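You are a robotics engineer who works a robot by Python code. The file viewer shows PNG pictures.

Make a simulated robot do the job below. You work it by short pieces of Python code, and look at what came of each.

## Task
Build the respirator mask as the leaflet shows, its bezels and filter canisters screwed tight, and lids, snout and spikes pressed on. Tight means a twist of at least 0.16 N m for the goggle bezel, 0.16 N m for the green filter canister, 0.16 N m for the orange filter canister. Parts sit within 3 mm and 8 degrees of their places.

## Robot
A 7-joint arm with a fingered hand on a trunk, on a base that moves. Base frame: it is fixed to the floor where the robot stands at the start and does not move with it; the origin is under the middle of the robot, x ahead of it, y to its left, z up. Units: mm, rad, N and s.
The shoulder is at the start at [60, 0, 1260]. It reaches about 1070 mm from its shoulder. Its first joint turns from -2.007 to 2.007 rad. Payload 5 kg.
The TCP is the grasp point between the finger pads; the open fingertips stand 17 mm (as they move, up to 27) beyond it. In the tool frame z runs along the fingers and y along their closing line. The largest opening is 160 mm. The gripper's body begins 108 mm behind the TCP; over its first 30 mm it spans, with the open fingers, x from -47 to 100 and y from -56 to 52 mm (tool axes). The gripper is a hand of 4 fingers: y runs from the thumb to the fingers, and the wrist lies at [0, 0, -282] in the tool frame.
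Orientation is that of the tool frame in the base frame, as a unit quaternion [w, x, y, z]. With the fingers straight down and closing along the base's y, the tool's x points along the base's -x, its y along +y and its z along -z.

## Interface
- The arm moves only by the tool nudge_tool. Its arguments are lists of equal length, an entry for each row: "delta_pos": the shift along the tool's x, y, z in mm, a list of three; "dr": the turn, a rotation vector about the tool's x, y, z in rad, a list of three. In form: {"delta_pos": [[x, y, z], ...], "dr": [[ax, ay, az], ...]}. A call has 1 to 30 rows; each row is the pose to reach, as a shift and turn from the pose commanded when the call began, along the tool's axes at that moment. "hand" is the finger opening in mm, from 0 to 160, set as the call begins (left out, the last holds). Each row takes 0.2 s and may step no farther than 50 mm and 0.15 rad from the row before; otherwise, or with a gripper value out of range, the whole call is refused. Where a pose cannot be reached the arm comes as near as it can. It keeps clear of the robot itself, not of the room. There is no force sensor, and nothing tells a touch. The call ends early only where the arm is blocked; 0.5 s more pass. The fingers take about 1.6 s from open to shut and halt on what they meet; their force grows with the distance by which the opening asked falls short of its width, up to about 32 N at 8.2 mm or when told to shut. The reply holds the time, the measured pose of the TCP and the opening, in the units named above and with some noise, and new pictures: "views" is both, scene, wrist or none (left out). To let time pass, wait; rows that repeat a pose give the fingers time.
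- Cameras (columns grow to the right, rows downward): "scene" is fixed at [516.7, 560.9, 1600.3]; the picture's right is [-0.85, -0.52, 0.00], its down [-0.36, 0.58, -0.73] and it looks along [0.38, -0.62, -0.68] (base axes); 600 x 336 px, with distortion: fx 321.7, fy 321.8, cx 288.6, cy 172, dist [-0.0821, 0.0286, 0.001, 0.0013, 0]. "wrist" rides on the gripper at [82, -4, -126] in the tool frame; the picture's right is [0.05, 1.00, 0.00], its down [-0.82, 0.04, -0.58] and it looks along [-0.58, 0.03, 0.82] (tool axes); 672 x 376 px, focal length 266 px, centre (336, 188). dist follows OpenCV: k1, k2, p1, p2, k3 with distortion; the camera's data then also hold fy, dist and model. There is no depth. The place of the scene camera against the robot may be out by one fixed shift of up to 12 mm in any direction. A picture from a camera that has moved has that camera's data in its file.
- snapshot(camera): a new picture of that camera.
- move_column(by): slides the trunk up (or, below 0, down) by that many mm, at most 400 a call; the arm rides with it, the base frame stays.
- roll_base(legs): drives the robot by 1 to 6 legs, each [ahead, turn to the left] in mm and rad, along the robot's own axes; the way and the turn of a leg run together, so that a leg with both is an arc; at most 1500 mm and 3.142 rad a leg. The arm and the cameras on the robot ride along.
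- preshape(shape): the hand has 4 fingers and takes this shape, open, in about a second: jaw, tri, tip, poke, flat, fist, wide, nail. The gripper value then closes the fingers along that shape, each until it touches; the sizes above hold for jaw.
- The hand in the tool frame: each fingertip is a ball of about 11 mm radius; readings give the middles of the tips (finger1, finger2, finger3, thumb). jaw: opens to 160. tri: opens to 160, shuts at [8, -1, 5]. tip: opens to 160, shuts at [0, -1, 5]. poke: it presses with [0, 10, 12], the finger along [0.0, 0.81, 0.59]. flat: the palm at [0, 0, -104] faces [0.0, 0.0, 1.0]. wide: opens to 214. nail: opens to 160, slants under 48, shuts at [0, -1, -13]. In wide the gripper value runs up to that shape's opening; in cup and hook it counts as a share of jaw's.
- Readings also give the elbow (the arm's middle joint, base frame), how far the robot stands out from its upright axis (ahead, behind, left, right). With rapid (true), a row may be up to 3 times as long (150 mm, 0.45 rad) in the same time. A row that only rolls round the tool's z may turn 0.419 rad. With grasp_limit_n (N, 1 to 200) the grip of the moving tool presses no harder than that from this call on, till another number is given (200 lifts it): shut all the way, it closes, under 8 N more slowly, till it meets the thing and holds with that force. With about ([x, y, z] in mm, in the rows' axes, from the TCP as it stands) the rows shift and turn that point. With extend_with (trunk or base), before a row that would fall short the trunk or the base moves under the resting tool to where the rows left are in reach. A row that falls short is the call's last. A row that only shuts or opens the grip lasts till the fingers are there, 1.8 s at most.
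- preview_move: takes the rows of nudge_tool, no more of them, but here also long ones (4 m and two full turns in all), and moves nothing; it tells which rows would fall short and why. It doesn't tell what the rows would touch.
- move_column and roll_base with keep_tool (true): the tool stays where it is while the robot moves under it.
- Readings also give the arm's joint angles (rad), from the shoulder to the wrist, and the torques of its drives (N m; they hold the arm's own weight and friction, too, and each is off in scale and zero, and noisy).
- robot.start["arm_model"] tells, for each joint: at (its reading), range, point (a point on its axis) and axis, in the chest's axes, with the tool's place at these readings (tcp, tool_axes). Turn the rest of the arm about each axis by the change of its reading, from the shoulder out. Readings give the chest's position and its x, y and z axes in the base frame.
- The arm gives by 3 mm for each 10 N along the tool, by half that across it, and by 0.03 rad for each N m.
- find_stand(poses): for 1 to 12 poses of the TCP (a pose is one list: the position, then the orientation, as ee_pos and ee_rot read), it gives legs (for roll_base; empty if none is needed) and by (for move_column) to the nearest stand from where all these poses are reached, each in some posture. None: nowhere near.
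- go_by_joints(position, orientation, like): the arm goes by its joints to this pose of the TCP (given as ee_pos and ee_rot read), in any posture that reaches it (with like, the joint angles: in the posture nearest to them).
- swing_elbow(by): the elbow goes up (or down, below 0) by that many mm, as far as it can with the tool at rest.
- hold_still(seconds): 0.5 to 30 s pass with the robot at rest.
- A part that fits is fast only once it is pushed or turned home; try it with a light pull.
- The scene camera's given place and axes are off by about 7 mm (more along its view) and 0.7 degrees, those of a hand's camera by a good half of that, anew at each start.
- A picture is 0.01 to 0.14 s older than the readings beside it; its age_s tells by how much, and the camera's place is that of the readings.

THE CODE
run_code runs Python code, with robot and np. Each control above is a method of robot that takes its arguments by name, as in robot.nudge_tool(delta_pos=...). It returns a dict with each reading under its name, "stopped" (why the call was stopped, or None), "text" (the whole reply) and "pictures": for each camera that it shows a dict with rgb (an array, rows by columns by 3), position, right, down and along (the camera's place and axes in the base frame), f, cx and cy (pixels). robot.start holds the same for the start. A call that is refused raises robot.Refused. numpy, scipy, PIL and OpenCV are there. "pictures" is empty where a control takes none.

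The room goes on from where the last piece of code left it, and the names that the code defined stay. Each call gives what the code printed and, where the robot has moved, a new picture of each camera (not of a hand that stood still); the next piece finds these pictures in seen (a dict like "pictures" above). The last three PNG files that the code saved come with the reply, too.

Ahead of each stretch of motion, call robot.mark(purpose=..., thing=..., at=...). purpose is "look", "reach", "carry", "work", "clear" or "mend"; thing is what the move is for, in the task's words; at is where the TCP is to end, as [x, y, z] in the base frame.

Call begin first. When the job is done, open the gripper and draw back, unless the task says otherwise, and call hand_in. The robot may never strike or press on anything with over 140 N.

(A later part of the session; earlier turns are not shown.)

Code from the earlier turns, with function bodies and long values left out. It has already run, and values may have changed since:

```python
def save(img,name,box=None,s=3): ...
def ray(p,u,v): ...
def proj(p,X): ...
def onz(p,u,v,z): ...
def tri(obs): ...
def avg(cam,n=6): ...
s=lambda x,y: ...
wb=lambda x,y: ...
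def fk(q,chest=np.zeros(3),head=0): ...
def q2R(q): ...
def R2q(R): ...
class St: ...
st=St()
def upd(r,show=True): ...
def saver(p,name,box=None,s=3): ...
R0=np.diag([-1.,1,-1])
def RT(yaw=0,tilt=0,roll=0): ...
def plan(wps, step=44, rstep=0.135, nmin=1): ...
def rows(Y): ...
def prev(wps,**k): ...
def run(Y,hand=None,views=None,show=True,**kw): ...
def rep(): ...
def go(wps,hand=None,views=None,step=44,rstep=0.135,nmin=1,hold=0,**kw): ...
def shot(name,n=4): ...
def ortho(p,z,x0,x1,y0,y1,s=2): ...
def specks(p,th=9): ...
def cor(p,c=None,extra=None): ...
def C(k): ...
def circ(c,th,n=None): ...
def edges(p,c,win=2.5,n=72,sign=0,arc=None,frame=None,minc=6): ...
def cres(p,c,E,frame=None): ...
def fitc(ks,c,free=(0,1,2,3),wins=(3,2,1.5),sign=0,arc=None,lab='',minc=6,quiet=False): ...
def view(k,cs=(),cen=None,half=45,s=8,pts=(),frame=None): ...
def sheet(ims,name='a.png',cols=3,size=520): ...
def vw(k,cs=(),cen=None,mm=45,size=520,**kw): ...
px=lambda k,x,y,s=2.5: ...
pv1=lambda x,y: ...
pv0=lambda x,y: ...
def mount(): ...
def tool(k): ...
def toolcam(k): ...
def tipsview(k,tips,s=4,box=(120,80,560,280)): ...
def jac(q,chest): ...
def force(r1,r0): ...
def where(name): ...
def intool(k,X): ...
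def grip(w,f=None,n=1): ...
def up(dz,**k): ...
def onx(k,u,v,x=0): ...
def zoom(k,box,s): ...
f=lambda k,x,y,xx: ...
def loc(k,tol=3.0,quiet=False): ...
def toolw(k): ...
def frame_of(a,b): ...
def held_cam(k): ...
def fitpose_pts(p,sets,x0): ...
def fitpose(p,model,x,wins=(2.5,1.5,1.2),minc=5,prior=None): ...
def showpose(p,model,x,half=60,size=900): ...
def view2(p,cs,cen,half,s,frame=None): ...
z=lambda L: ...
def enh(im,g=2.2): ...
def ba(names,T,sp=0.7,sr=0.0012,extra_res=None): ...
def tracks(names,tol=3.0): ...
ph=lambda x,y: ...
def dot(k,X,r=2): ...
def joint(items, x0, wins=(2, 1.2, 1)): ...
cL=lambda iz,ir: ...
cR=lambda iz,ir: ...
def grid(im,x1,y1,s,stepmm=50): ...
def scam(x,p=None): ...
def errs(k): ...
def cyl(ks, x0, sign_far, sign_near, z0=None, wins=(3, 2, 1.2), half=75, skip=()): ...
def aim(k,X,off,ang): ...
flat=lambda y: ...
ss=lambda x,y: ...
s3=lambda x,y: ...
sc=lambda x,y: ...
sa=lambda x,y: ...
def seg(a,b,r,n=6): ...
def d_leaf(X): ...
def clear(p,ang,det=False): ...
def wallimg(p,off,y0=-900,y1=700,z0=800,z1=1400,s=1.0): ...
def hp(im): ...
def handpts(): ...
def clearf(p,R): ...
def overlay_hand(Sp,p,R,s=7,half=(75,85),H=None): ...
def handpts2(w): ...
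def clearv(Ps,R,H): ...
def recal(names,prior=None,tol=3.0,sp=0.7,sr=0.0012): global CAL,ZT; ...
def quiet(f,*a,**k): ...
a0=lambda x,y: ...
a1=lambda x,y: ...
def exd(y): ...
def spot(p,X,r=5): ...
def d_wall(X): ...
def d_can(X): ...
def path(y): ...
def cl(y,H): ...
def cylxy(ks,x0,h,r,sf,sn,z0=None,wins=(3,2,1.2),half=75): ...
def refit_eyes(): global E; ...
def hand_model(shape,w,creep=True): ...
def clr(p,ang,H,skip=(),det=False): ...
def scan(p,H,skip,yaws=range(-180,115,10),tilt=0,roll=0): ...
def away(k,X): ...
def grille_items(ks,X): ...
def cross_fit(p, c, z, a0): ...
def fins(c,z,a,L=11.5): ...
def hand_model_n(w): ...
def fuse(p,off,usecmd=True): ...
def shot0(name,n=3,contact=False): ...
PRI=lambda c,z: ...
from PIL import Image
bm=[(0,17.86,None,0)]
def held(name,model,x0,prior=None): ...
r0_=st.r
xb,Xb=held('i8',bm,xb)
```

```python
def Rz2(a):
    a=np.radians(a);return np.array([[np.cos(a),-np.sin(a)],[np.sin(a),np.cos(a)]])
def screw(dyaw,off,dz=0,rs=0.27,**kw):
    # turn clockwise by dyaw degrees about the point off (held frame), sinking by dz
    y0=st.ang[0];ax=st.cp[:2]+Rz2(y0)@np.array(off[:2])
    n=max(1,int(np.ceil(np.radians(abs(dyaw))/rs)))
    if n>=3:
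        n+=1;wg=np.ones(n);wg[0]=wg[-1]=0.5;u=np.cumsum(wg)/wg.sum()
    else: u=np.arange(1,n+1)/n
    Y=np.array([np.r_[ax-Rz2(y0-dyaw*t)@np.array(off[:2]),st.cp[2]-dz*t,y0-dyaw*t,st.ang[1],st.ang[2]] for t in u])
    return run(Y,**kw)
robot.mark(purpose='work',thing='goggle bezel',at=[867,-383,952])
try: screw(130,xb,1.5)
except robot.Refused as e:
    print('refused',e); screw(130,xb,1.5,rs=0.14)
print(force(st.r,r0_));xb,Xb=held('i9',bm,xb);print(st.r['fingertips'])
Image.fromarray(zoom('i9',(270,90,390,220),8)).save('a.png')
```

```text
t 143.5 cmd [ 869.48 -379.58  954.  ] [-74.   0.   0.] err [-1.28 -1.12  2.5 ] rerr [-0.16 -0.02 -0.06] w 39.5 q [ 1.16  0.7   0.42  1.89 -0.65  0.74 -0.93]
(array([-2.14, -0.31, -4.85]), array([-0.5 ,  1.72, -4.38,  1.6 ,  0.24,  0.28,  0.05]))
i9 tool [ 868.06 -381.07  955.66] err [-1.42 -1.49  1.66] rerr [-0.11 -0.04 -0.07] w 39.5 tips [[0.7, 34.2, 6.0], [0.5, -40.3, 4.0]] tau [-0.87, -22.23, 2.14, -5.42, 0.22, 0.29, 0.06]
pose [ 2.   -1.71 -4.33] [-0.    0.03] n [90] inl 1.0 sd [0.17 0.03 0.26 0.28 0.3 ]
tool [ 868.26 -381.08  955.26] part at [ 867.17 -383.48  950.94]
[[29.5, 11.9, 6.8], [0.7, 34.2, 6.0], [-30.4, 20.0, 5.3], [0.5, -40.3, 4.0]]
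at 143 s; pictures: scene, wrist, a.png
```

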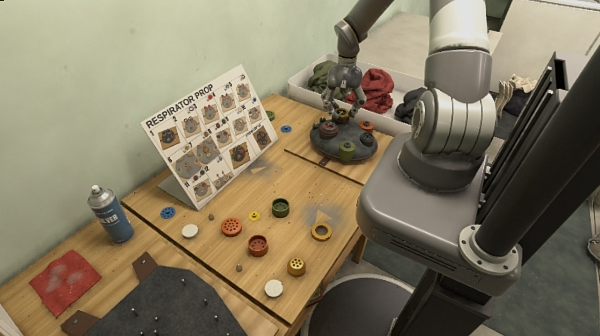

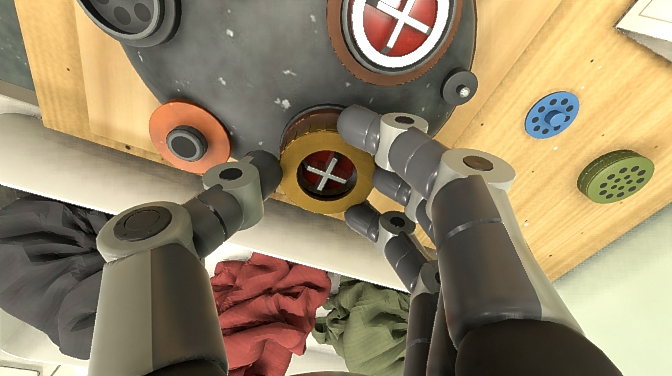

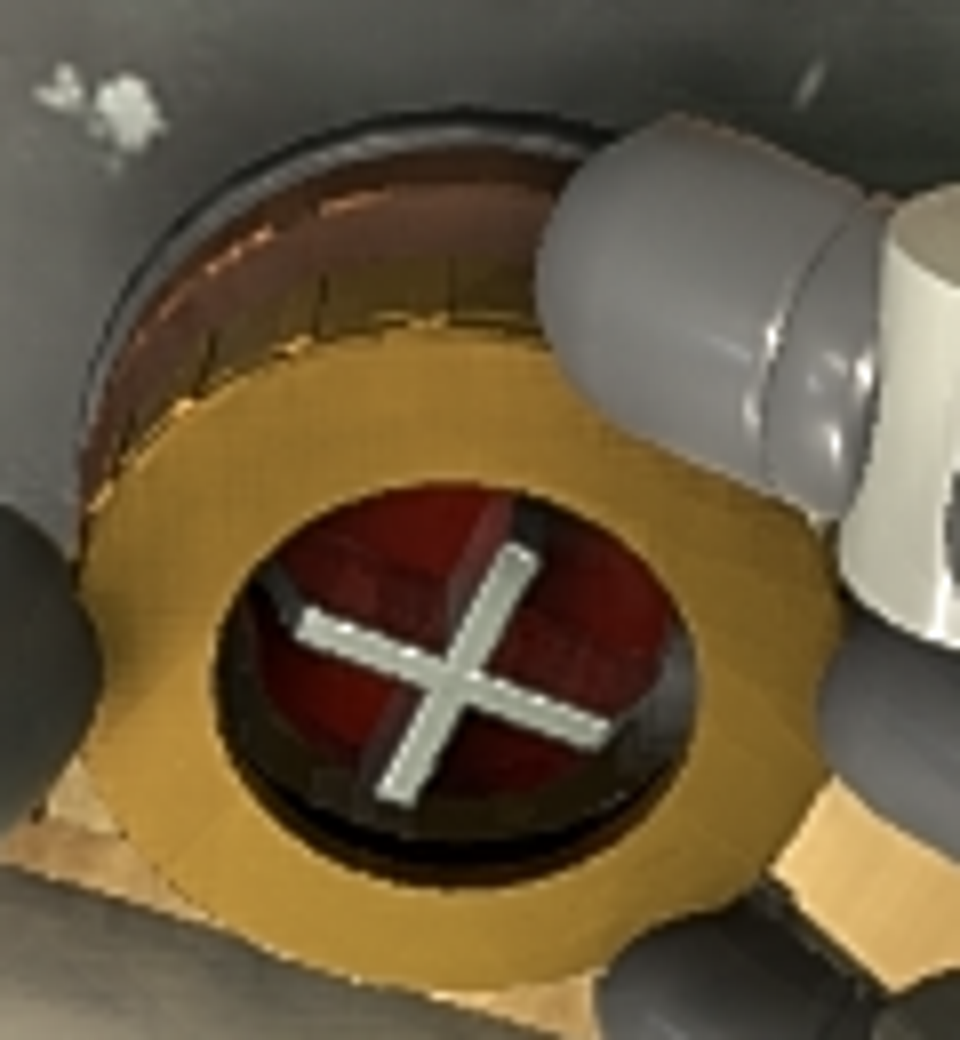

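```python
screw(130,xb,1.0)
print(force(st.r,r0_));xb,Xb=held('i10',bm,xb);print(st.r['fingertips'])
Image.fromarray(zoom('i10',(270,90,390,220),8)).save('a.png')
```

```text
t 145.9 cmd [ 869.52 -384.36  953.  ] [-204.    0.    0.] err [-1.72 -0.44  1.7 ] rerr [-0.34  0.07  0.1 ] w 39.4 q [ 0.73  0.67 -0.11  1.88 -0.06  0.69  0.89]
(array([-5.36, -1.66,  1.  ]), array([ 0.4 ,  0.89, -7.92,  1.12,  0.01,  0.31,  0.06]))
i10 tool [ 868.74 -385.    954.66] err [-0.78 -0.65  1.66] rerr [-0.34  0.11 -0.07] w 39.4 tips [[0.4, 35.1, 6.1], [0.5, -40.3, 4.0]] tau [0.03, -23.06, -1.4, -5.9, -0.01, 0.32, 0.07]
pose [ 1.94 -1.26 -4.38] [-0.34 -0.01] n [87] inl 0.92 sd [0.22 0.05 0.32 0.4  0.38]
tool [ 867.64 -385.14  954.75] part at [ 866.37 -383.23  950.36]
[[29.7, 13.2, 6.5], [0.4, 35.1, 6.1], [-30.1, 20.4, 6.5], [0.5, -40.3, 4.0]]
at 146 s; pictures: scene, wrist, a.png
```

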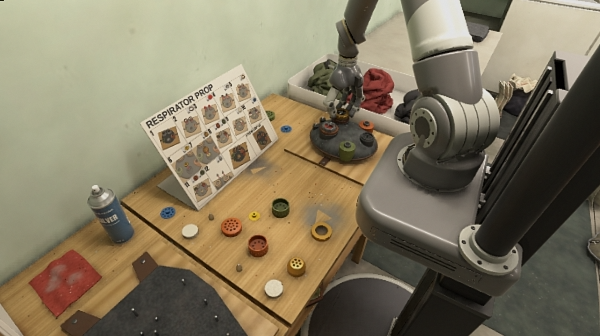

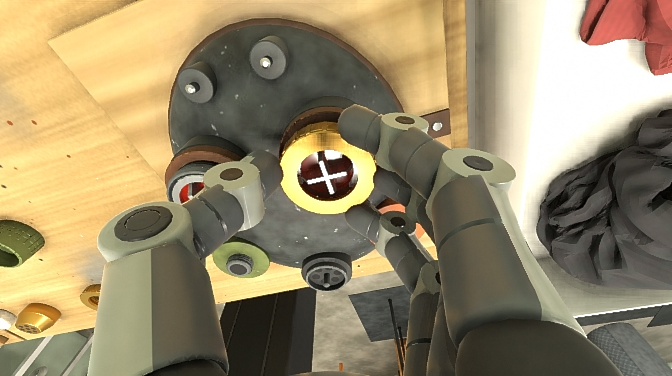

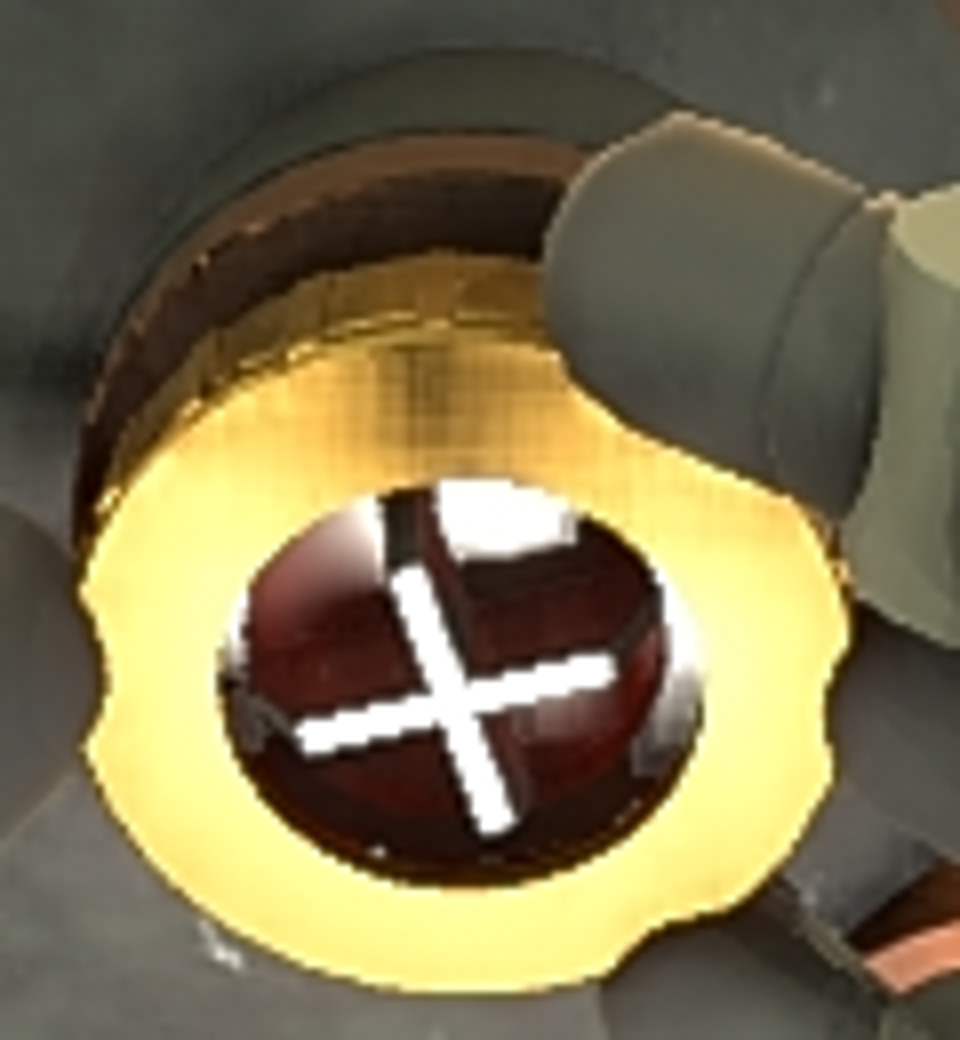

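```python
print([ (j['range']) for j in robot.start['arm_model']['joints']] if 'joints' in robot.start['arm_model'] else robot.start['arm_model'])
screw(60,xb,0.4)
print(force(st.r,r0_));xb,Xb=held('i11',bm,xb);print(st.r['fingertips'])
Image.fromarray(zoom('i11',(270,90,390,220),8)).save('a.png')
```

```text
{'at': [1.51634, 0.23126, 0.81245, 1.87832, -0.55344, 1.30778, -2.5693], 'range': [[-1.95477, 1.95477], [-0.31416, 2.70526], [-2.56563, 2.56563], [0.03491, 2.56563], [-2.86234, 2.86234], [-2.86234, 2.86234], [-3.00197, 3.00197]], 'point': [[60.0, 0.1, -99.9], [60.0, 0.1, 0.1], [61.4, -26.5, 113.0], [94.9, -113.3, 370.4], [195.3, -196.2, 349.3], [388.3, -337.9, 230.4], [388.3, -337.9, 160.4]], 'axis': [[0.0, 0.0, -1.0], [0.9985, 0.0544, 0.0], [0.0125, -0.2288, 0.9734], [0.6482, 0.7431, 0.1664], [0.7219, -0.5301, -0.4448], [0.7282, 0.4682, -0.5005], [-0.0001, -0.0006, -1.0]], 'slides': [False, False, False, False, False, False, False], 'tcp': [388.2, -338.1, -51.4], 'tool_axes': [[-1.0, 0.0007, 0.0001], [0.0007, 1.0, -0.0006], [-0.0001, -0.0006, -1.0]]}
t 147.3 cmd [ 867.22 -384.48  952.6 ] [-264.    0.    0.] err [-2.42 -1.32  0.9 ] rerr [ 0.    0.   -0.32] w 39.4 q [ 0.53  0.7  -0.37  1.88  0.22  0.73  1.7 ]
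(array([-5.31, -2.65,  4.2 ]), array([ -0.33,   1.39, -10.42,  -0.22,  -0.04,  -0.03,   0.06]))
i11 tool [ 865.72 -385.84  953.73] err [-1.5  -1.36  1.13] rerr [ 0.04  0.09 -0.29] w 39.4 tips [[0.4, 35.1, 6.1], [0.5, -40.3, 4.0]] tau [-0.7, -22.56, -3.9, -7.24, -0.06, -0.02, 0.07]
pose [ 2.17 -1.33 -4.21] [-0.07 -0.27] n [90] inl 0.95 sd [0.19 0.03 0.3  0.29 0.33]
tool [ 865.81 -385.17  954.35] part at [ 866.91 -382.86  950.14]
[[29.7, 13.2, 6.5], [0.4, 35.1, 6.1], [-30.1, 20.4, 6.5], [0.5, -40.3, 4.0]]
at 147 s; pictures: scene, wrist, a.png
```

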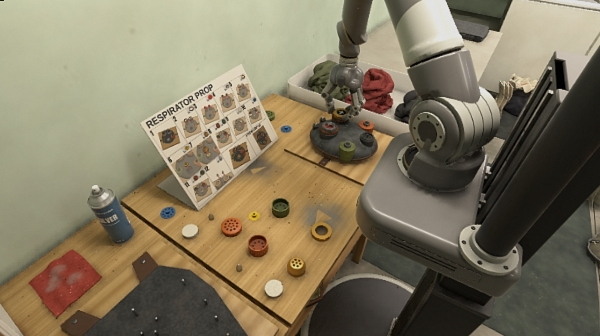

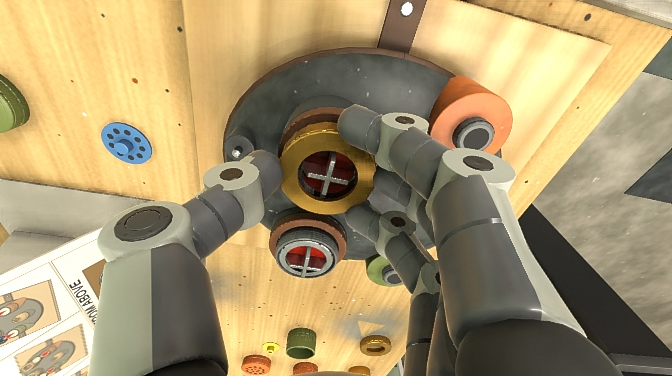

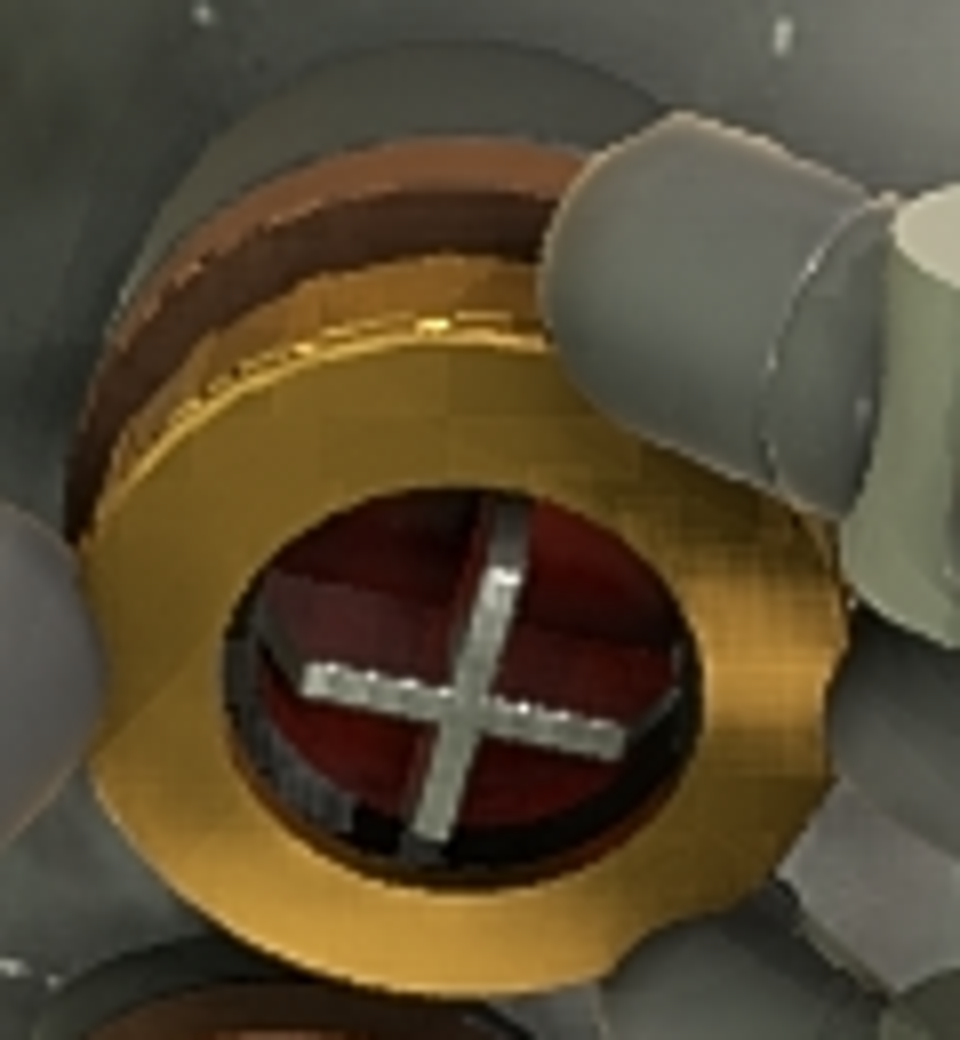

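```python
screw(55,xb,0.4)
print(force(st.r,r0_));xb,Xb=held('i12',bm,xb);print(st.r['fingertips'])
Image.fromarray(zoom('i12',(270,90,390,220),8)).save('a.png')
```

```text
t 148.6 cmd [ 865.8 -382.6  952.2] [-319.    0.    0.] err [-1.6 -1.1  1.7] rerr [ 0.    0.   -0.14] w 39.4 q [ 0.34  0.76 -0.61  1.89  0.46  0.81  2.43]
(array([-5.69, -2.56,  8.54]), array([ -0.09,   1.94, -12.64,   0.02,  -0.05,  -0.13,   0.05]))
i12 tool [ 864.47 -384.02  953.35] err [-1.32 -1.42  1.15] rerr [-0.09 -0.11 -0.16] w 39.4 tips [[0.4, 35.1, 6.1], [0.5, -40.3, 4.0]] tau [-0.46, -22.01, -6.12, -7.0, -0.07, -0.12, 0.06]
pose [ 2.18 -1.27 -3.91] [ 0.1  -0.24] n [90] inl 0.98 sd [0.18 0.03 0.29 0.28 0.31]
tool [ 864.71 -383.46  953.7 ] part at [ 867.2  -382.99  949.79]
[[29.7, 13.2, 6.5], [0.4, 35.1, 6.1], [-30.1, 20.4, 6.5], [0.5, -40.3, 4.0]]
at 149 s; pictures: scene, wrist, a.png
```

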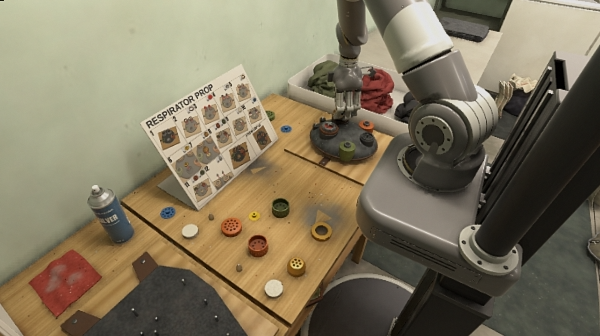

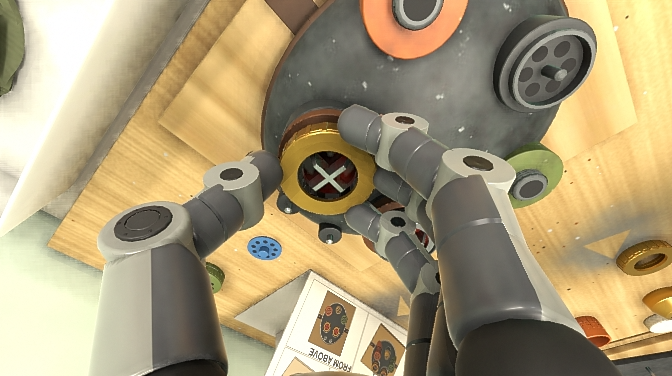

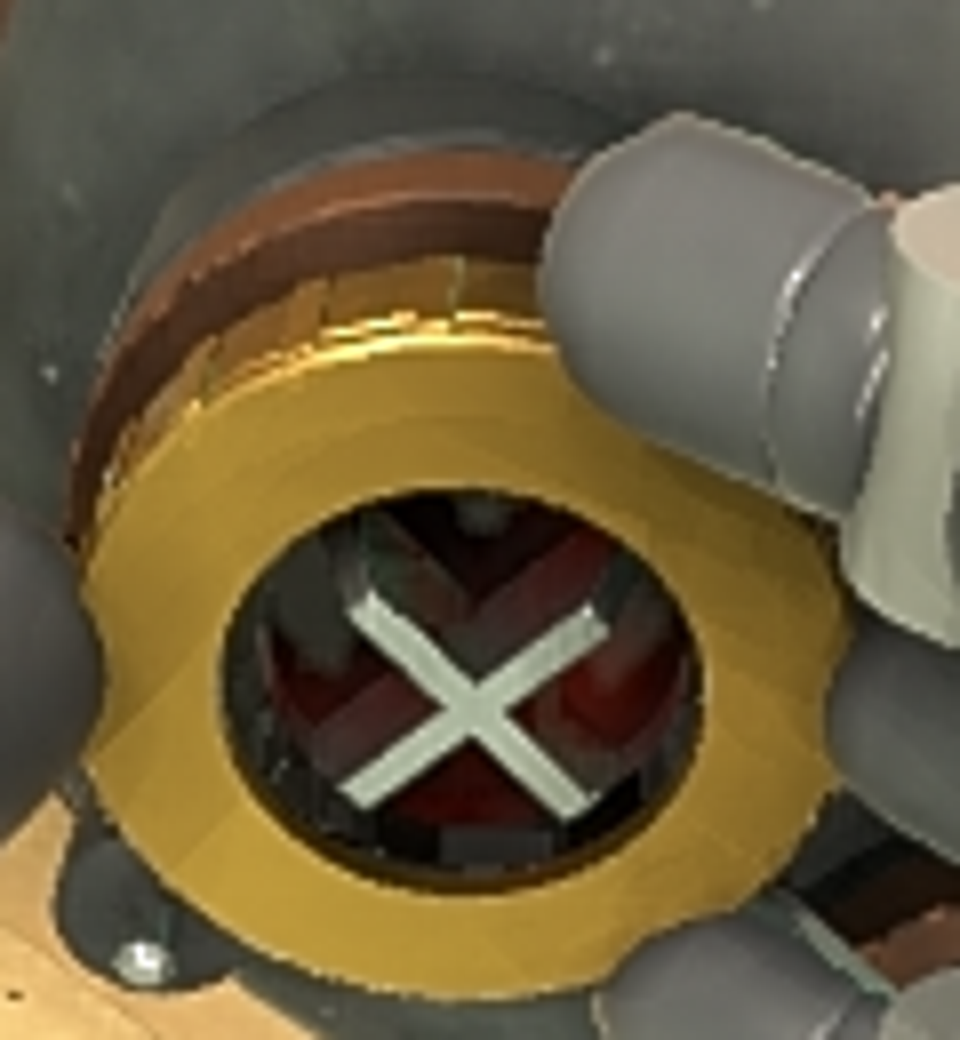

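```python
screw(39,xb,0.2)
print(force(st.r,r0_));xb,Xb=held('i13',bm,xb);print(st.r['fingertips'])
Image.fromarray(zoom('i13',(270,90,390,220),8)).save('a.png')
```

```text
t 149.8 cmd [ 866.06 -380.94  952.  ] [-358.    0.    0.] err [-1.66 -0.86  1.5 ] rerr [ 0.    0.   -0.17] w 39.4 q [ 0.14  0.9  -0.89  1.89  0.69  0.98  2.88]
(array([-7.65, -1.91, 15.46]), array([  0.76,   3.22, -15.68,   2.23,  -0.58,  -0.22,   0.06]))
i13 tool [ 865.   -381.9   953.36] err [-1.06 -0.96  1.36] rerr [ 0.1   0.07 -0.21] w 39.4 tips [[0.4, 35.1, 6.1], [0.5, -40.3, 4.0]] tau [0.39, -20.73, -9.16, -4.79, -0.6, -0.21, 0.07]
pose [ 2.3  -1.24 -3.87] [ 0.05 -0.4 ] n [90] inl 0.98 sd [0.19 0.03 0.3  0.29 0.33]
tool [ 865.05 -382.2   953.54] part at [ 867.39 -383.35  949.66]
[[29.1, 12.4, 6.9], [0.4, 35.1, 6.1], [-30.1, 20.4, 6.5], [0.5, -40.3, 4.0]]
at 150 s; pictures: scene, wrist, a.png
```

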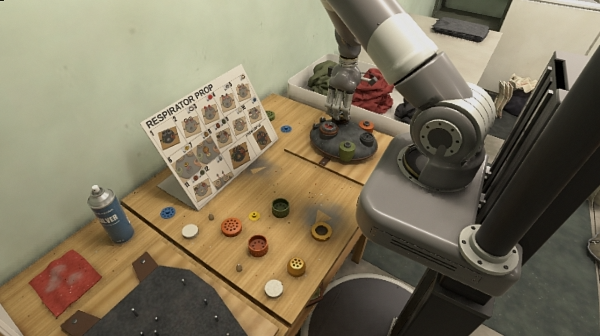

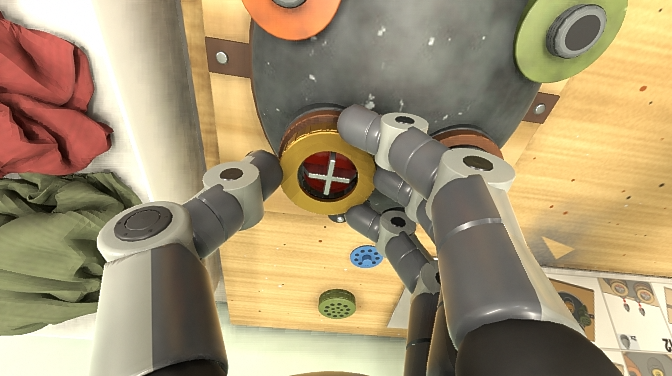

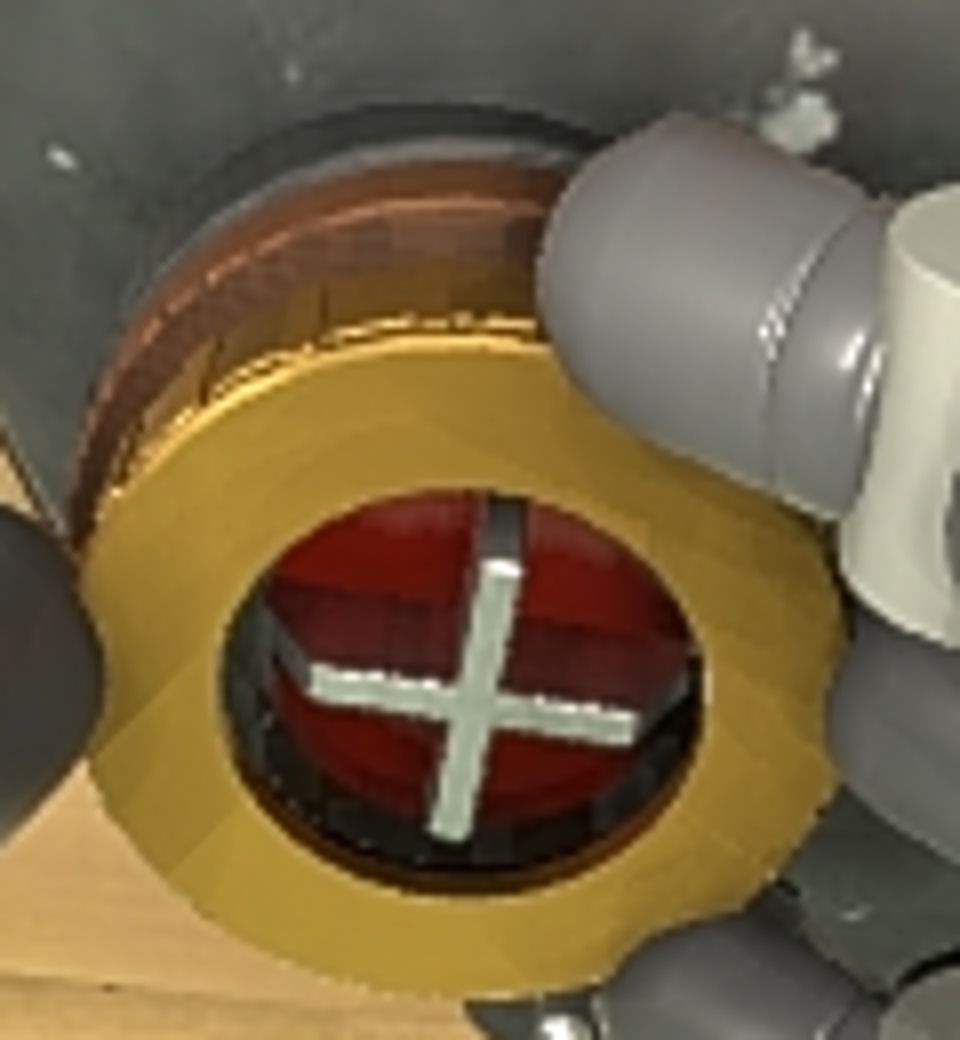

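```python
AX_R=np.array([867.1,-383.2])
def unwind(yaw1,ax,z1,hand,lift=16,off=(0.2,-1.2),e=(-1.3,-1.8),rs=0.38,**kw):
    y0=st.ang[0];p0=st.cp.copy();zt=max(p0[2],z1)+lift
    p1=np.array(ax)-Rz2(yaw1)@np.array(off)-np.array(e)
    Y=[np.r_[p0,y0,0,0]]*2+[np.r_[p0[:2],p0[2]+(zt-p0[2])*0.5,y0,0,0],np.r_[p1,zt,y0+7.5,0,0]]
    n=int(np.ceil(np.radians(yaw1-y0-15)/rs))
    for t in np.arange(1,n+1)/n: Y.append(np.r_[p1,zt,y0+7.5+(yaw1-y0-15)*t,0,0])
    Y+=[np.r_[p1,zt-2,yaw1,0,0],np.r_[p1,(zt+z1)/2,yaw1,0,0],np.r_[p1,z1,yaw1,0,0]]
    print(len(Y));return run(np.array(Y),hand=hand,grasp_limit_n=200,**kw)
robot.mark(purpose='work',thing='goggle bezel',at=[867,-383,950])
unwind(62,AX_R,949.6,67,lift=15)
r0_=st.r;print(st.r['fingertips'])
xb,Xb=held('i14',bm,[0.2,-1.2,-0.5,0,0],prior=lambda y:y[3:]/0.003)
Image.fromarray(zoom('i14',(240,70,420,230),6)).save('a.png')
```

```text
26
t 156.4 cmd [ 867.25 -381.01  949.6 ] [62.  0.  0.] err [-1.65 -1.49  0.7 ] rerr [ 0.2   0.12 -0.15] w 67.3 q [ 1.55  0.96  0.95  1.89 -1.31  1.04 -2.99]
[[30.2, 43.5, 5.7], [0.7, 44.4, 6.3], [-30.4, 44.4, 6.0], [0.2, -45.4, 4.1]]
i14 tool [ 866.27 -382.46  950.11] err [-0.98 -1.44  0.51] rerr [ 0.02  0.12 -0.09] w 67.3 tips [[0.7, 44.4, 6.3], [0.2, -45.4, 4.1]] tau [-0.47, -23.87, 8.24, -5.61, 0.0, 0.0, 0.03]
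pose [-0.63 -1.43  0.16] [-0.01 -0.  ] n [90] inl 0.96 sd [0.1  0.03 0.16 0.05 0.05]
tool [ 866.09 -381.74  949.77] part at [ 867.05 -382.97  949.93]
at 156 s; pictures: scene, wrist, a.png
```

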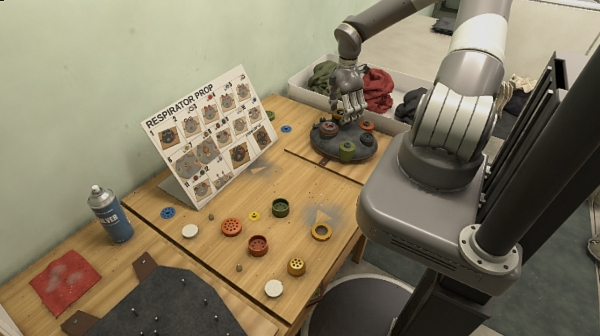

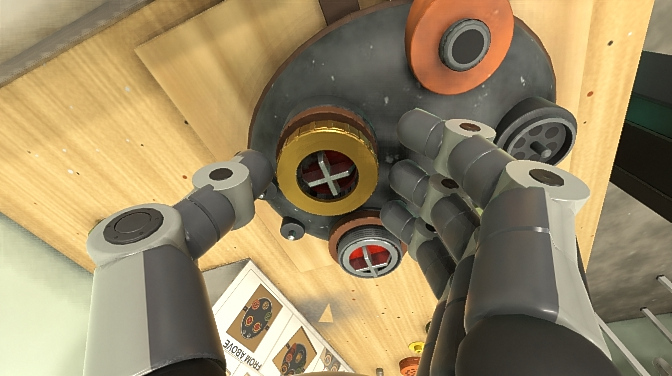

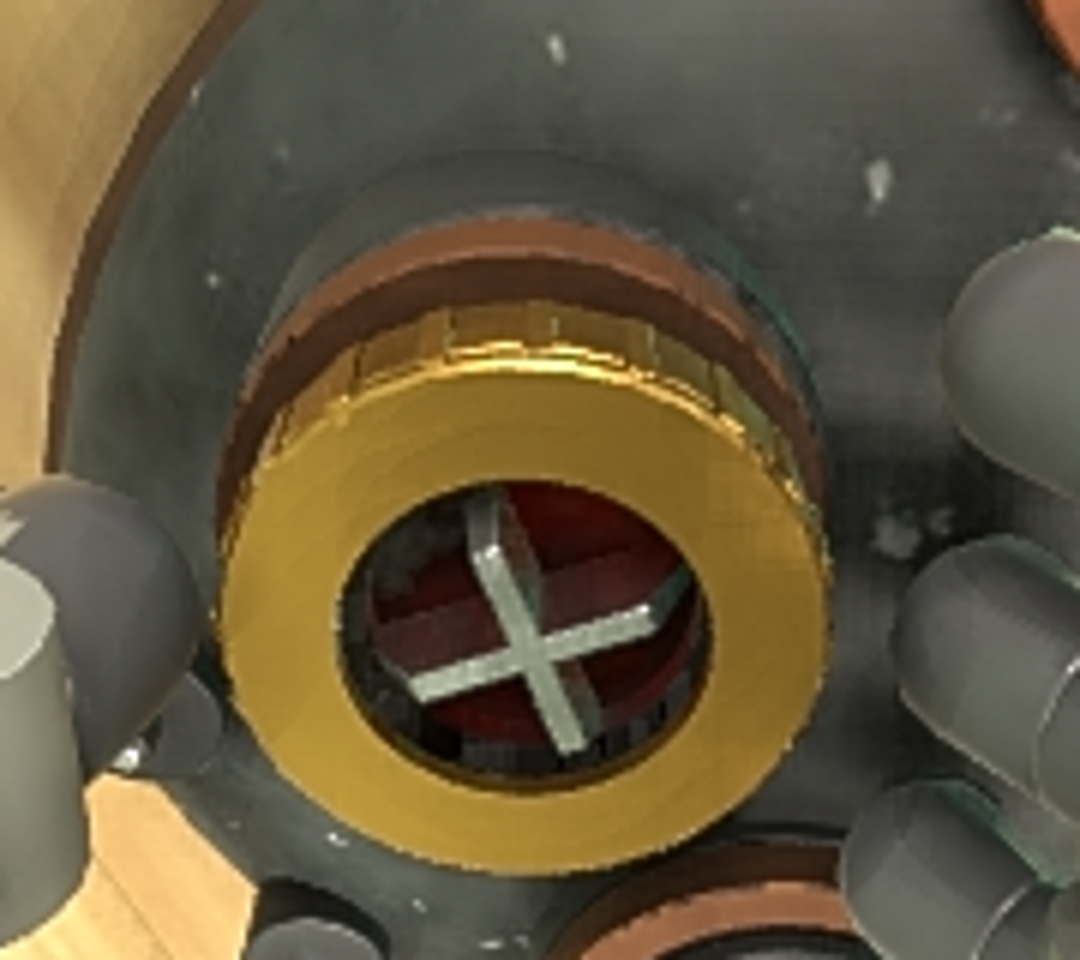

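```python
grip(20,12,n=3)
screw(90,[-0.4,-1.3],0.6)
print(force(st.r,r0_));xb,Xb=held('i15',bm,xb,prior=lambda y:y[3:]/0.003);print(st.r['fingertips'])
Image.fromarray(zoom('i15',(240,70,420,230),6)).save('a.png')
```

```text
grip t 157.9 w 45.1 tips [[0.4, 37.5, 6.0], [0.0, -38.2, 3.9]]
t 159.7 cmd [ 869.17 -381.02  949.  ] [-28.   0.   0.] err [-1.67 -4.38 -0.4 ] rerr [-0.11  0.03 -0.35] w 45.0 q [ 1.46  0.87  0.81  1.89 -1.14  0.93 -1.47]
(array([-0.17,  4.81, -1.22]), array([-1.92,  1.43, -0.32,  2.09,  1.19,  0.42,  0.02]))
i15 tool [ 867.23 -384.15  948.55] err [-1.94 -3.13 -0.45] rerr [-0.09  0.08 -0.33] w 45.0 tips [[0.4, 37.5, 6.0], [0.2, -37.2, 4.1]] tau [-2.39, -22.44, 7.92, -3.52, 1.19, 0.42, 0.05]
pose [-0.35  1.2   0.5 ] [ 0.01 -0.  ] n [90] inl 1.0 sd [0.11 0.03 0.16 0.05 0.05]
tool [ 867.08 -384.38  948.83] part at [ 867.34 -383.16  949.32]
[[31.0, 25.5, 4.7], [0.4, 37.5, 6.0], [-29.7, 25.0, 4.8], [0.2, -37.2, 4.1]]
at 160 s; pictures: scene, wrist, a.png
```

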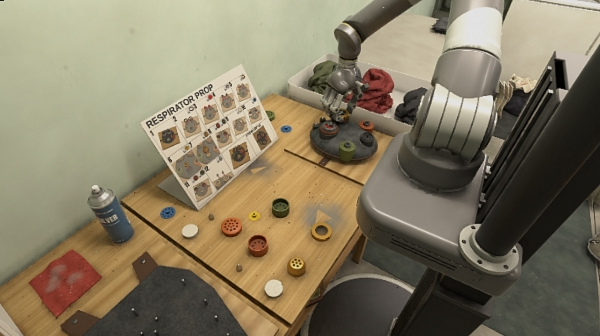

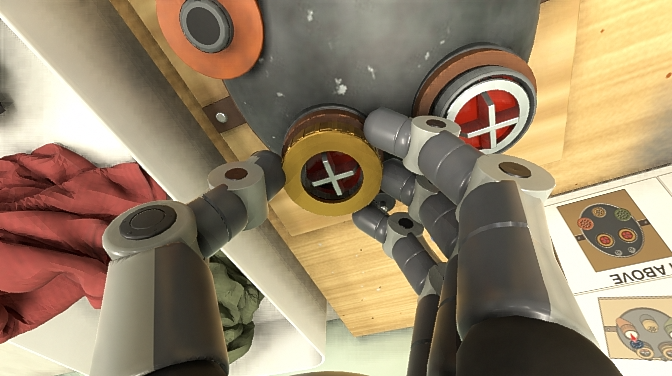

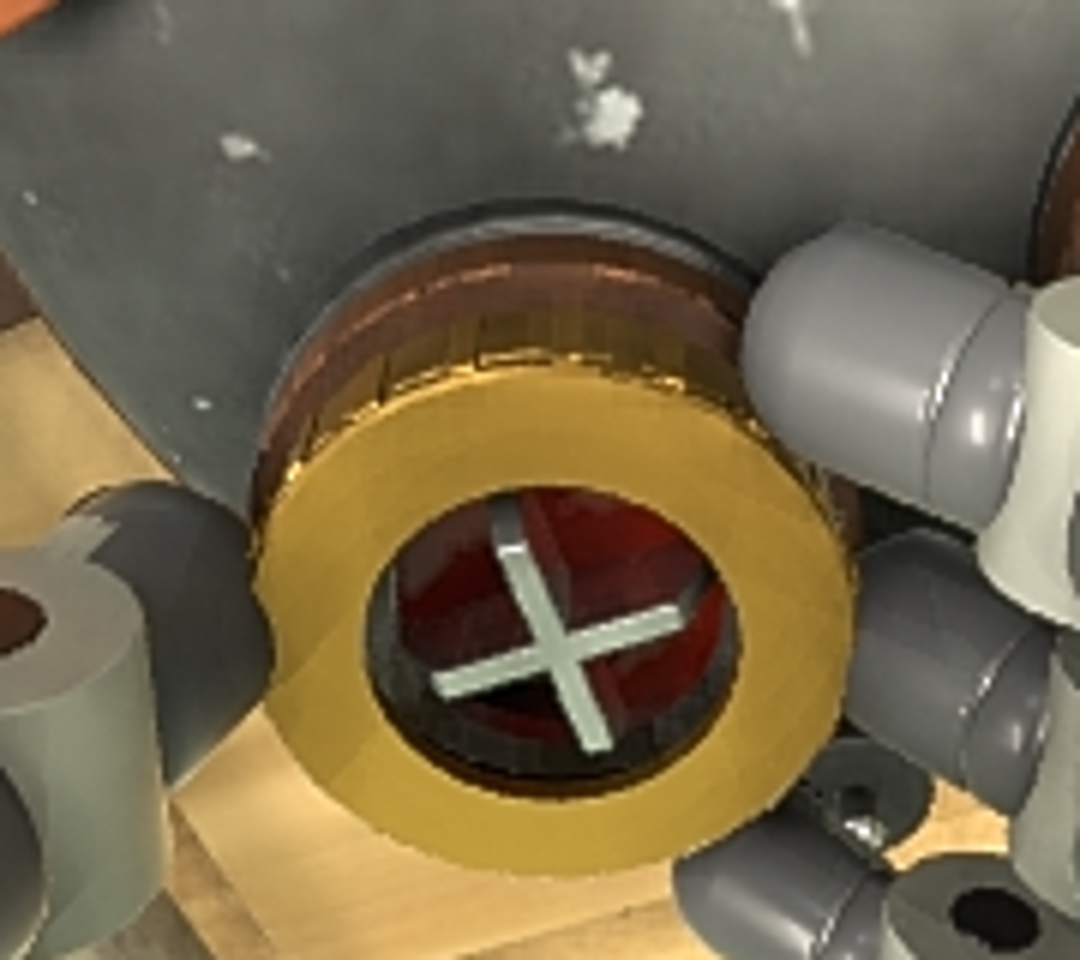

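```python
def screw(dyaw,off,dz=0,rs=0.27,ax=None,e=(-1.3,-1.5),**kw):
    y0=st.ang[0];a0=st.cp[:2]+Rz2(y0)@np.array(off[:2]);a1=a0 if ax is None else np.array(ax)-np.array(e)
    n=max(1,int(np.ceil(np.radians(abs(dyaw))/rs)))
    if n>=3:
        n+=1;wg=np.ones(n);wg[0]=wg[-1]=0.5;u=np.cumsum(wg)/wg.sum()
    else: u=np.arange(1,n+1)/n
    Y=np.array([np.r_[(a1 if i>0 or n<3 else a0+(a1-a0)*0.9)-Rz2(y0-dyaw*t)@np.array(off[:2]),st.cp[2]-dz*t,y0-dyaw*t,st.ang[1],st.ang[2]] for i,t in enumerate(u)])
    return run(Y,**kw)
screw(110,[-0.35,1.5],0.6,ax=AX_R)
print(force(st.r,r0_));xb,Xb=held('i16',bm,xb,prior=lambda y:y[3:]/0.003);print(st.r['fingertips'])
Image.fromarray(zoom('i16',(240,70,420,230),6)).save('a.png')
```

```text
t 161.9 cmd [ 867.14 -380.82  948.4 ] [-138.    0.    0.] err [-2.64 -2.08 -0.2 ] rerr [ 0.21  0.08 -0.31] w 44.6 q [ 1.25  0.75  0.53  1.89 -0.79  0.77  0.28]
(array([-0.28, -1.6 ,  0.78]), array([-0.57, -1.37, -3.14, -1.76,  0.19, -0.2 , -0.06]))
i16 tool [ 865.55 -382.24  948.18] err [-1.59 -1.42 -0.22] rerr [ 0.18 -0.   -0.33] w 44.6 tips [[0.5, 37.9, 7.0], [0.6, -35.7, 3.8]] tau [-1.04, -25.24, 5.1, -7.37, 0.19, -0.2, -0.03]
loc: few 1
pose [-0.21  2.78  0.59] [-0.  0.] n [86] inl 0.95 sd [0.11 0.03 0.17 0.05 0.05]
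tool [ 865.55 -382.24  948.18] part at [ 867.55 -384.18  948.76]
[[31.0, 25.5, 4.7], [0.5, 37.9, 7.0], [-29.7, 25.0, 4.8], [0.6, -35.7, 3.8]]
at 162 s; pictures: scene, wrist, a.png
```

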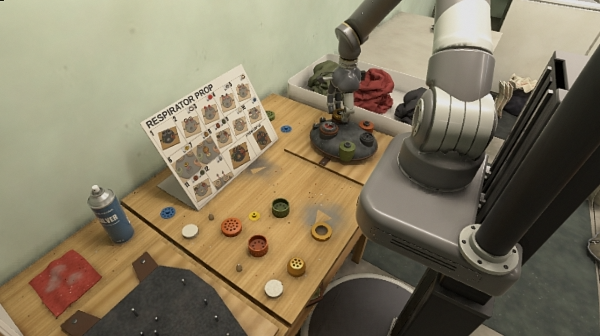

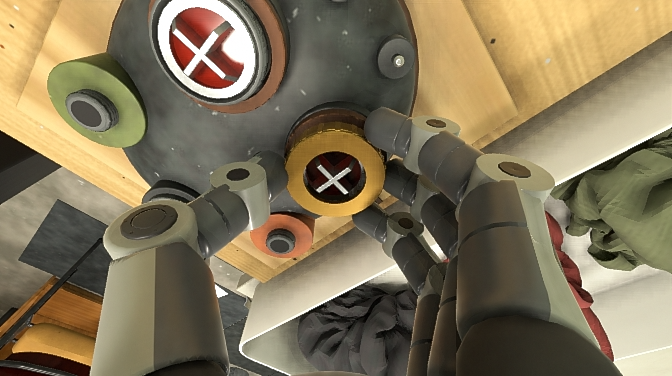

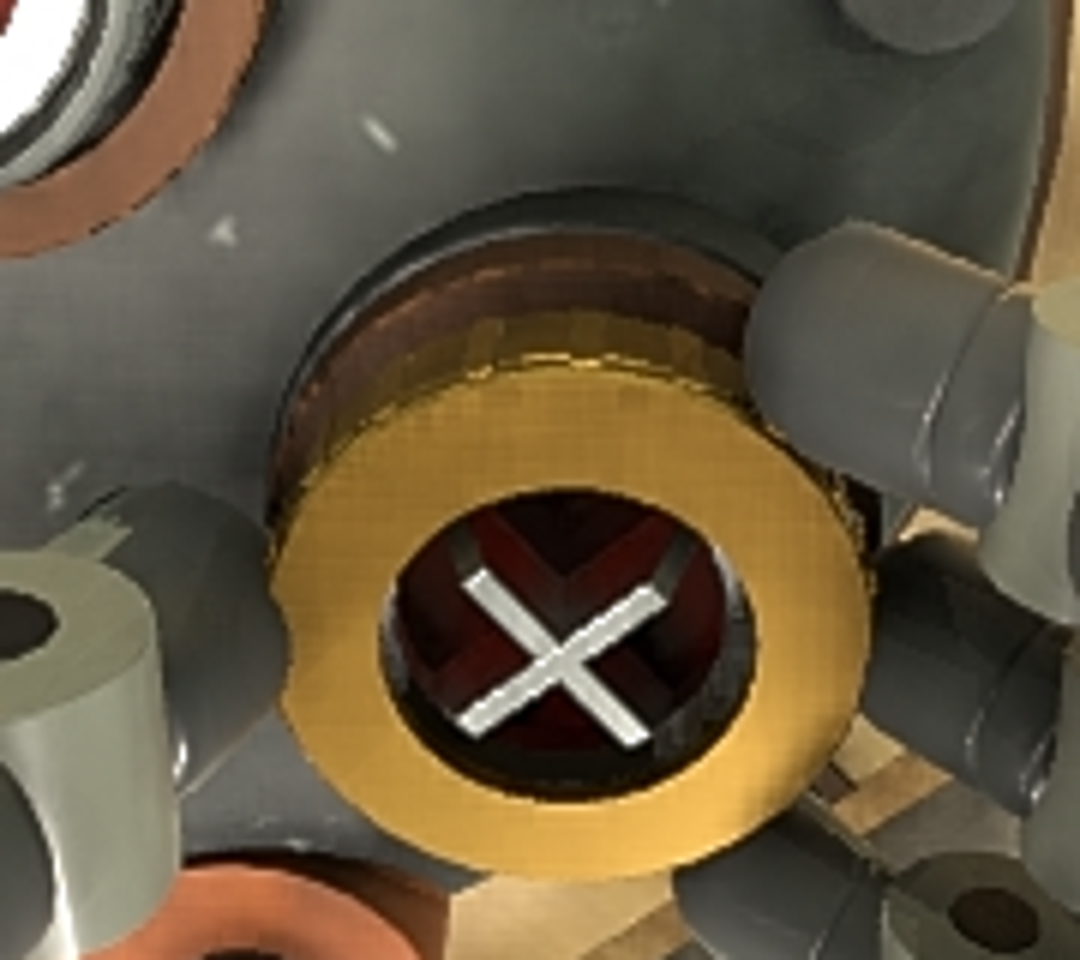

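```python
screw(110,[-0.3,2.6],0.6,ax=AX_R)
print(force(st.r,r0_));xb,Xb=held('i17',bm,xb,prior=lambda y:y[3:]/0.003);print(st.r['fingertips'])
Image.fromarray(zoom('i17',(240,70,420,230),6)).save('a.png')
```

```text
t 164.1 cmd [ 870.7  -380.45  947.8 ] [-248.    0.    0.] err [-1.9  -1.75  0.2 ] rerr [ 0.13  0.19 -0.4 ] w 44.7 q [ 0.92  0.68  0.12  1.89 -0.31  0.68  1.88]
(array([-5.58, -1.52,  3.85]), array([ 0.3 , -0.97, -8.01, -0.57,  0.15,  0.64,  0.04]))
i17 tool [ 869.7  -382.15  947.62] err [-0.99 -1.71 -0.18] rerr [-0.07  0.18 -0.46] w 44.7 tips [[-0.1, 39.5, 7.9], [0.6, -35.7, 3.8]] tau [-0.17, -24.84, 0.23, -6.18, 0.15, 0.64, 0.07]
pose [-0.47  3.02  0.48] [-0.    0.01] n [85] inl 0.97 sd [0.12 0.04 0.18 0.05 0.05]
tool [ 869.28 -381.45  947.87] part at [ 866.64 -383.    948.36]
[[31.0, 25.5, 4.7], [-0.1, 39.5, 7.9], [-29.7, 25.0, 4.8], [0.6, -35.7, 3.8]]
at 164 s; pictures: scene, wrist, a.png
```

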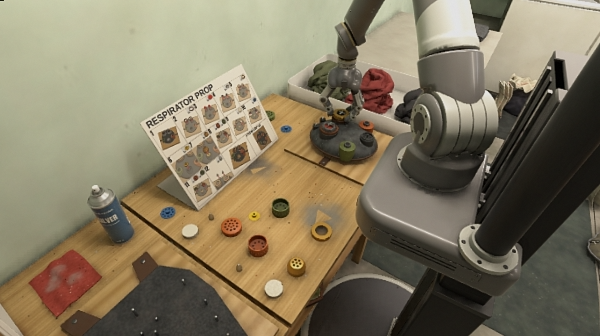

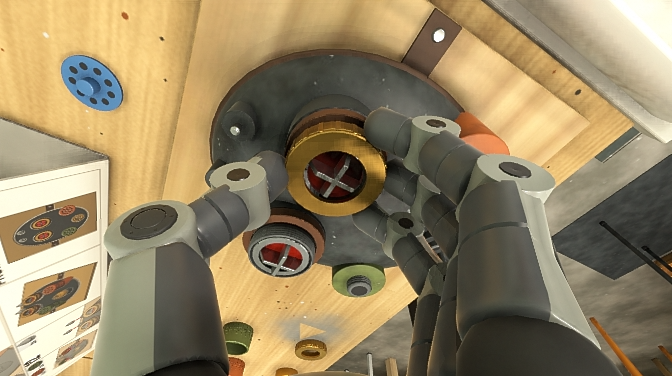

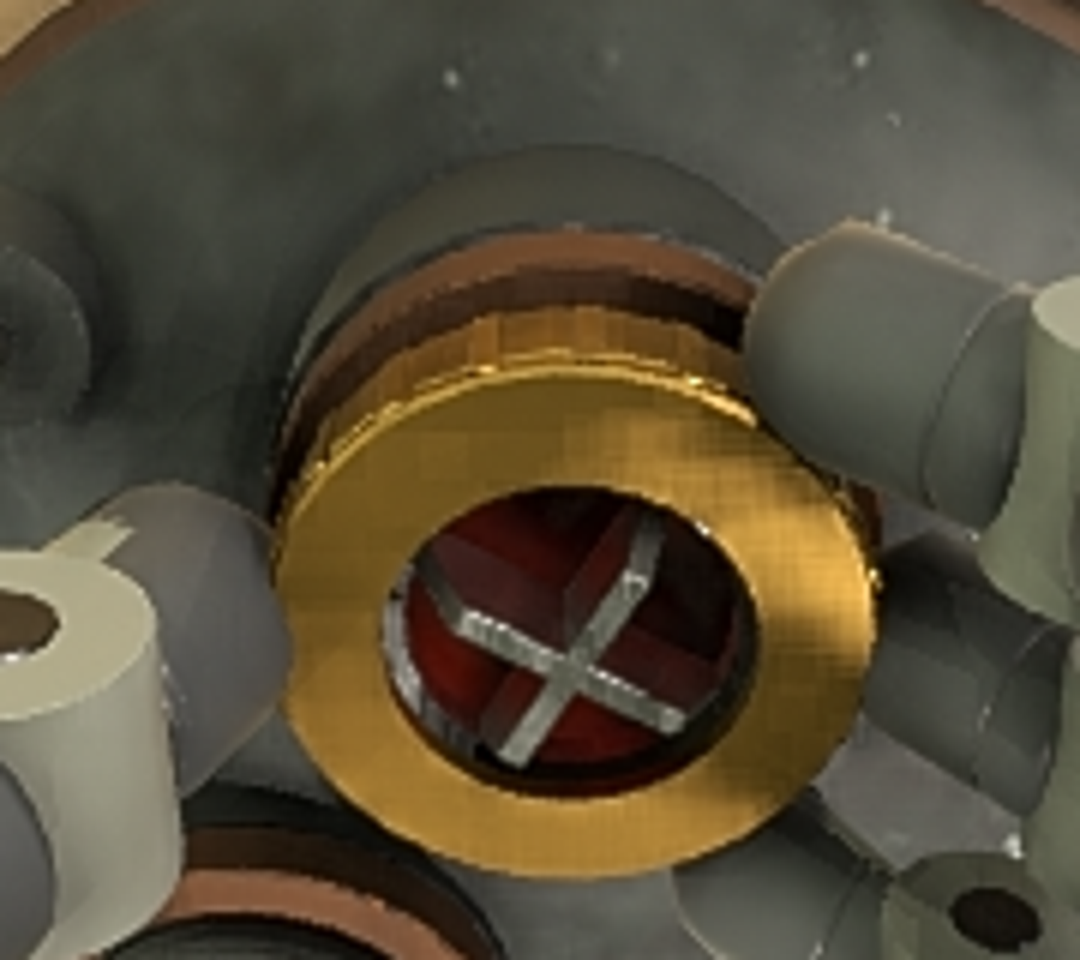

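```python
screw(105,[-0.4,2.9],0.5,ax=AX_R)
print(force(st.r,r0_));xb,Xb=held('i18',bm,xb,prior=lambda y:y[3:]/0.003);print(st.r['fingertips'])
Image.fromarray(zoom('i18',(240,70,420,230),6)).save('a.png')
```

```text
t 166.0 cmd [ 869.15 -384.53  947.3 ] [-353.    0.    0.] err [-1.25 -1.67  0.2 ] rerr [ 0.23  0.01 -0.58] w 44.7 q [ 0.34  0.79 -0.62  1.88  0.47  0.82  3.02]
(array([-8.27, -0.51, 16.6 ]), array([  0.5 ,   0.04, -14.71,  -0.27,  -0.38,   0.49,   0.02]))
i18 tool [ 867.83 -386.32  947.19] err [-1.32 -1.79 -0.11] rerr [ 0.37  0.05 -0.4 ] w 44.7 tips [[-0.5, 38.2, 7.4], [0.6, -35.7, 3.8]] tau [0.03, -23.83, -6.47, -5.88, -0.38, 0.49, 0.05]
pose [-0.29  2.59  0.36] [-0.01 -0.  ] n [90] inl 0.98 sd [0.11 0.03 0.16 0.05 0.05]
tool [ 867.68 -386.02  947.32] part at [ 867.1  -383.49  947.7 ]
[[31.0, 25.5, 4.7], [-0.5, 38.2, 7.4], [-29.7, 25.0, 4.8], [0.6, -35.7, 3.8]]
at 166 s; pictures: scene, wrist, a.png
```

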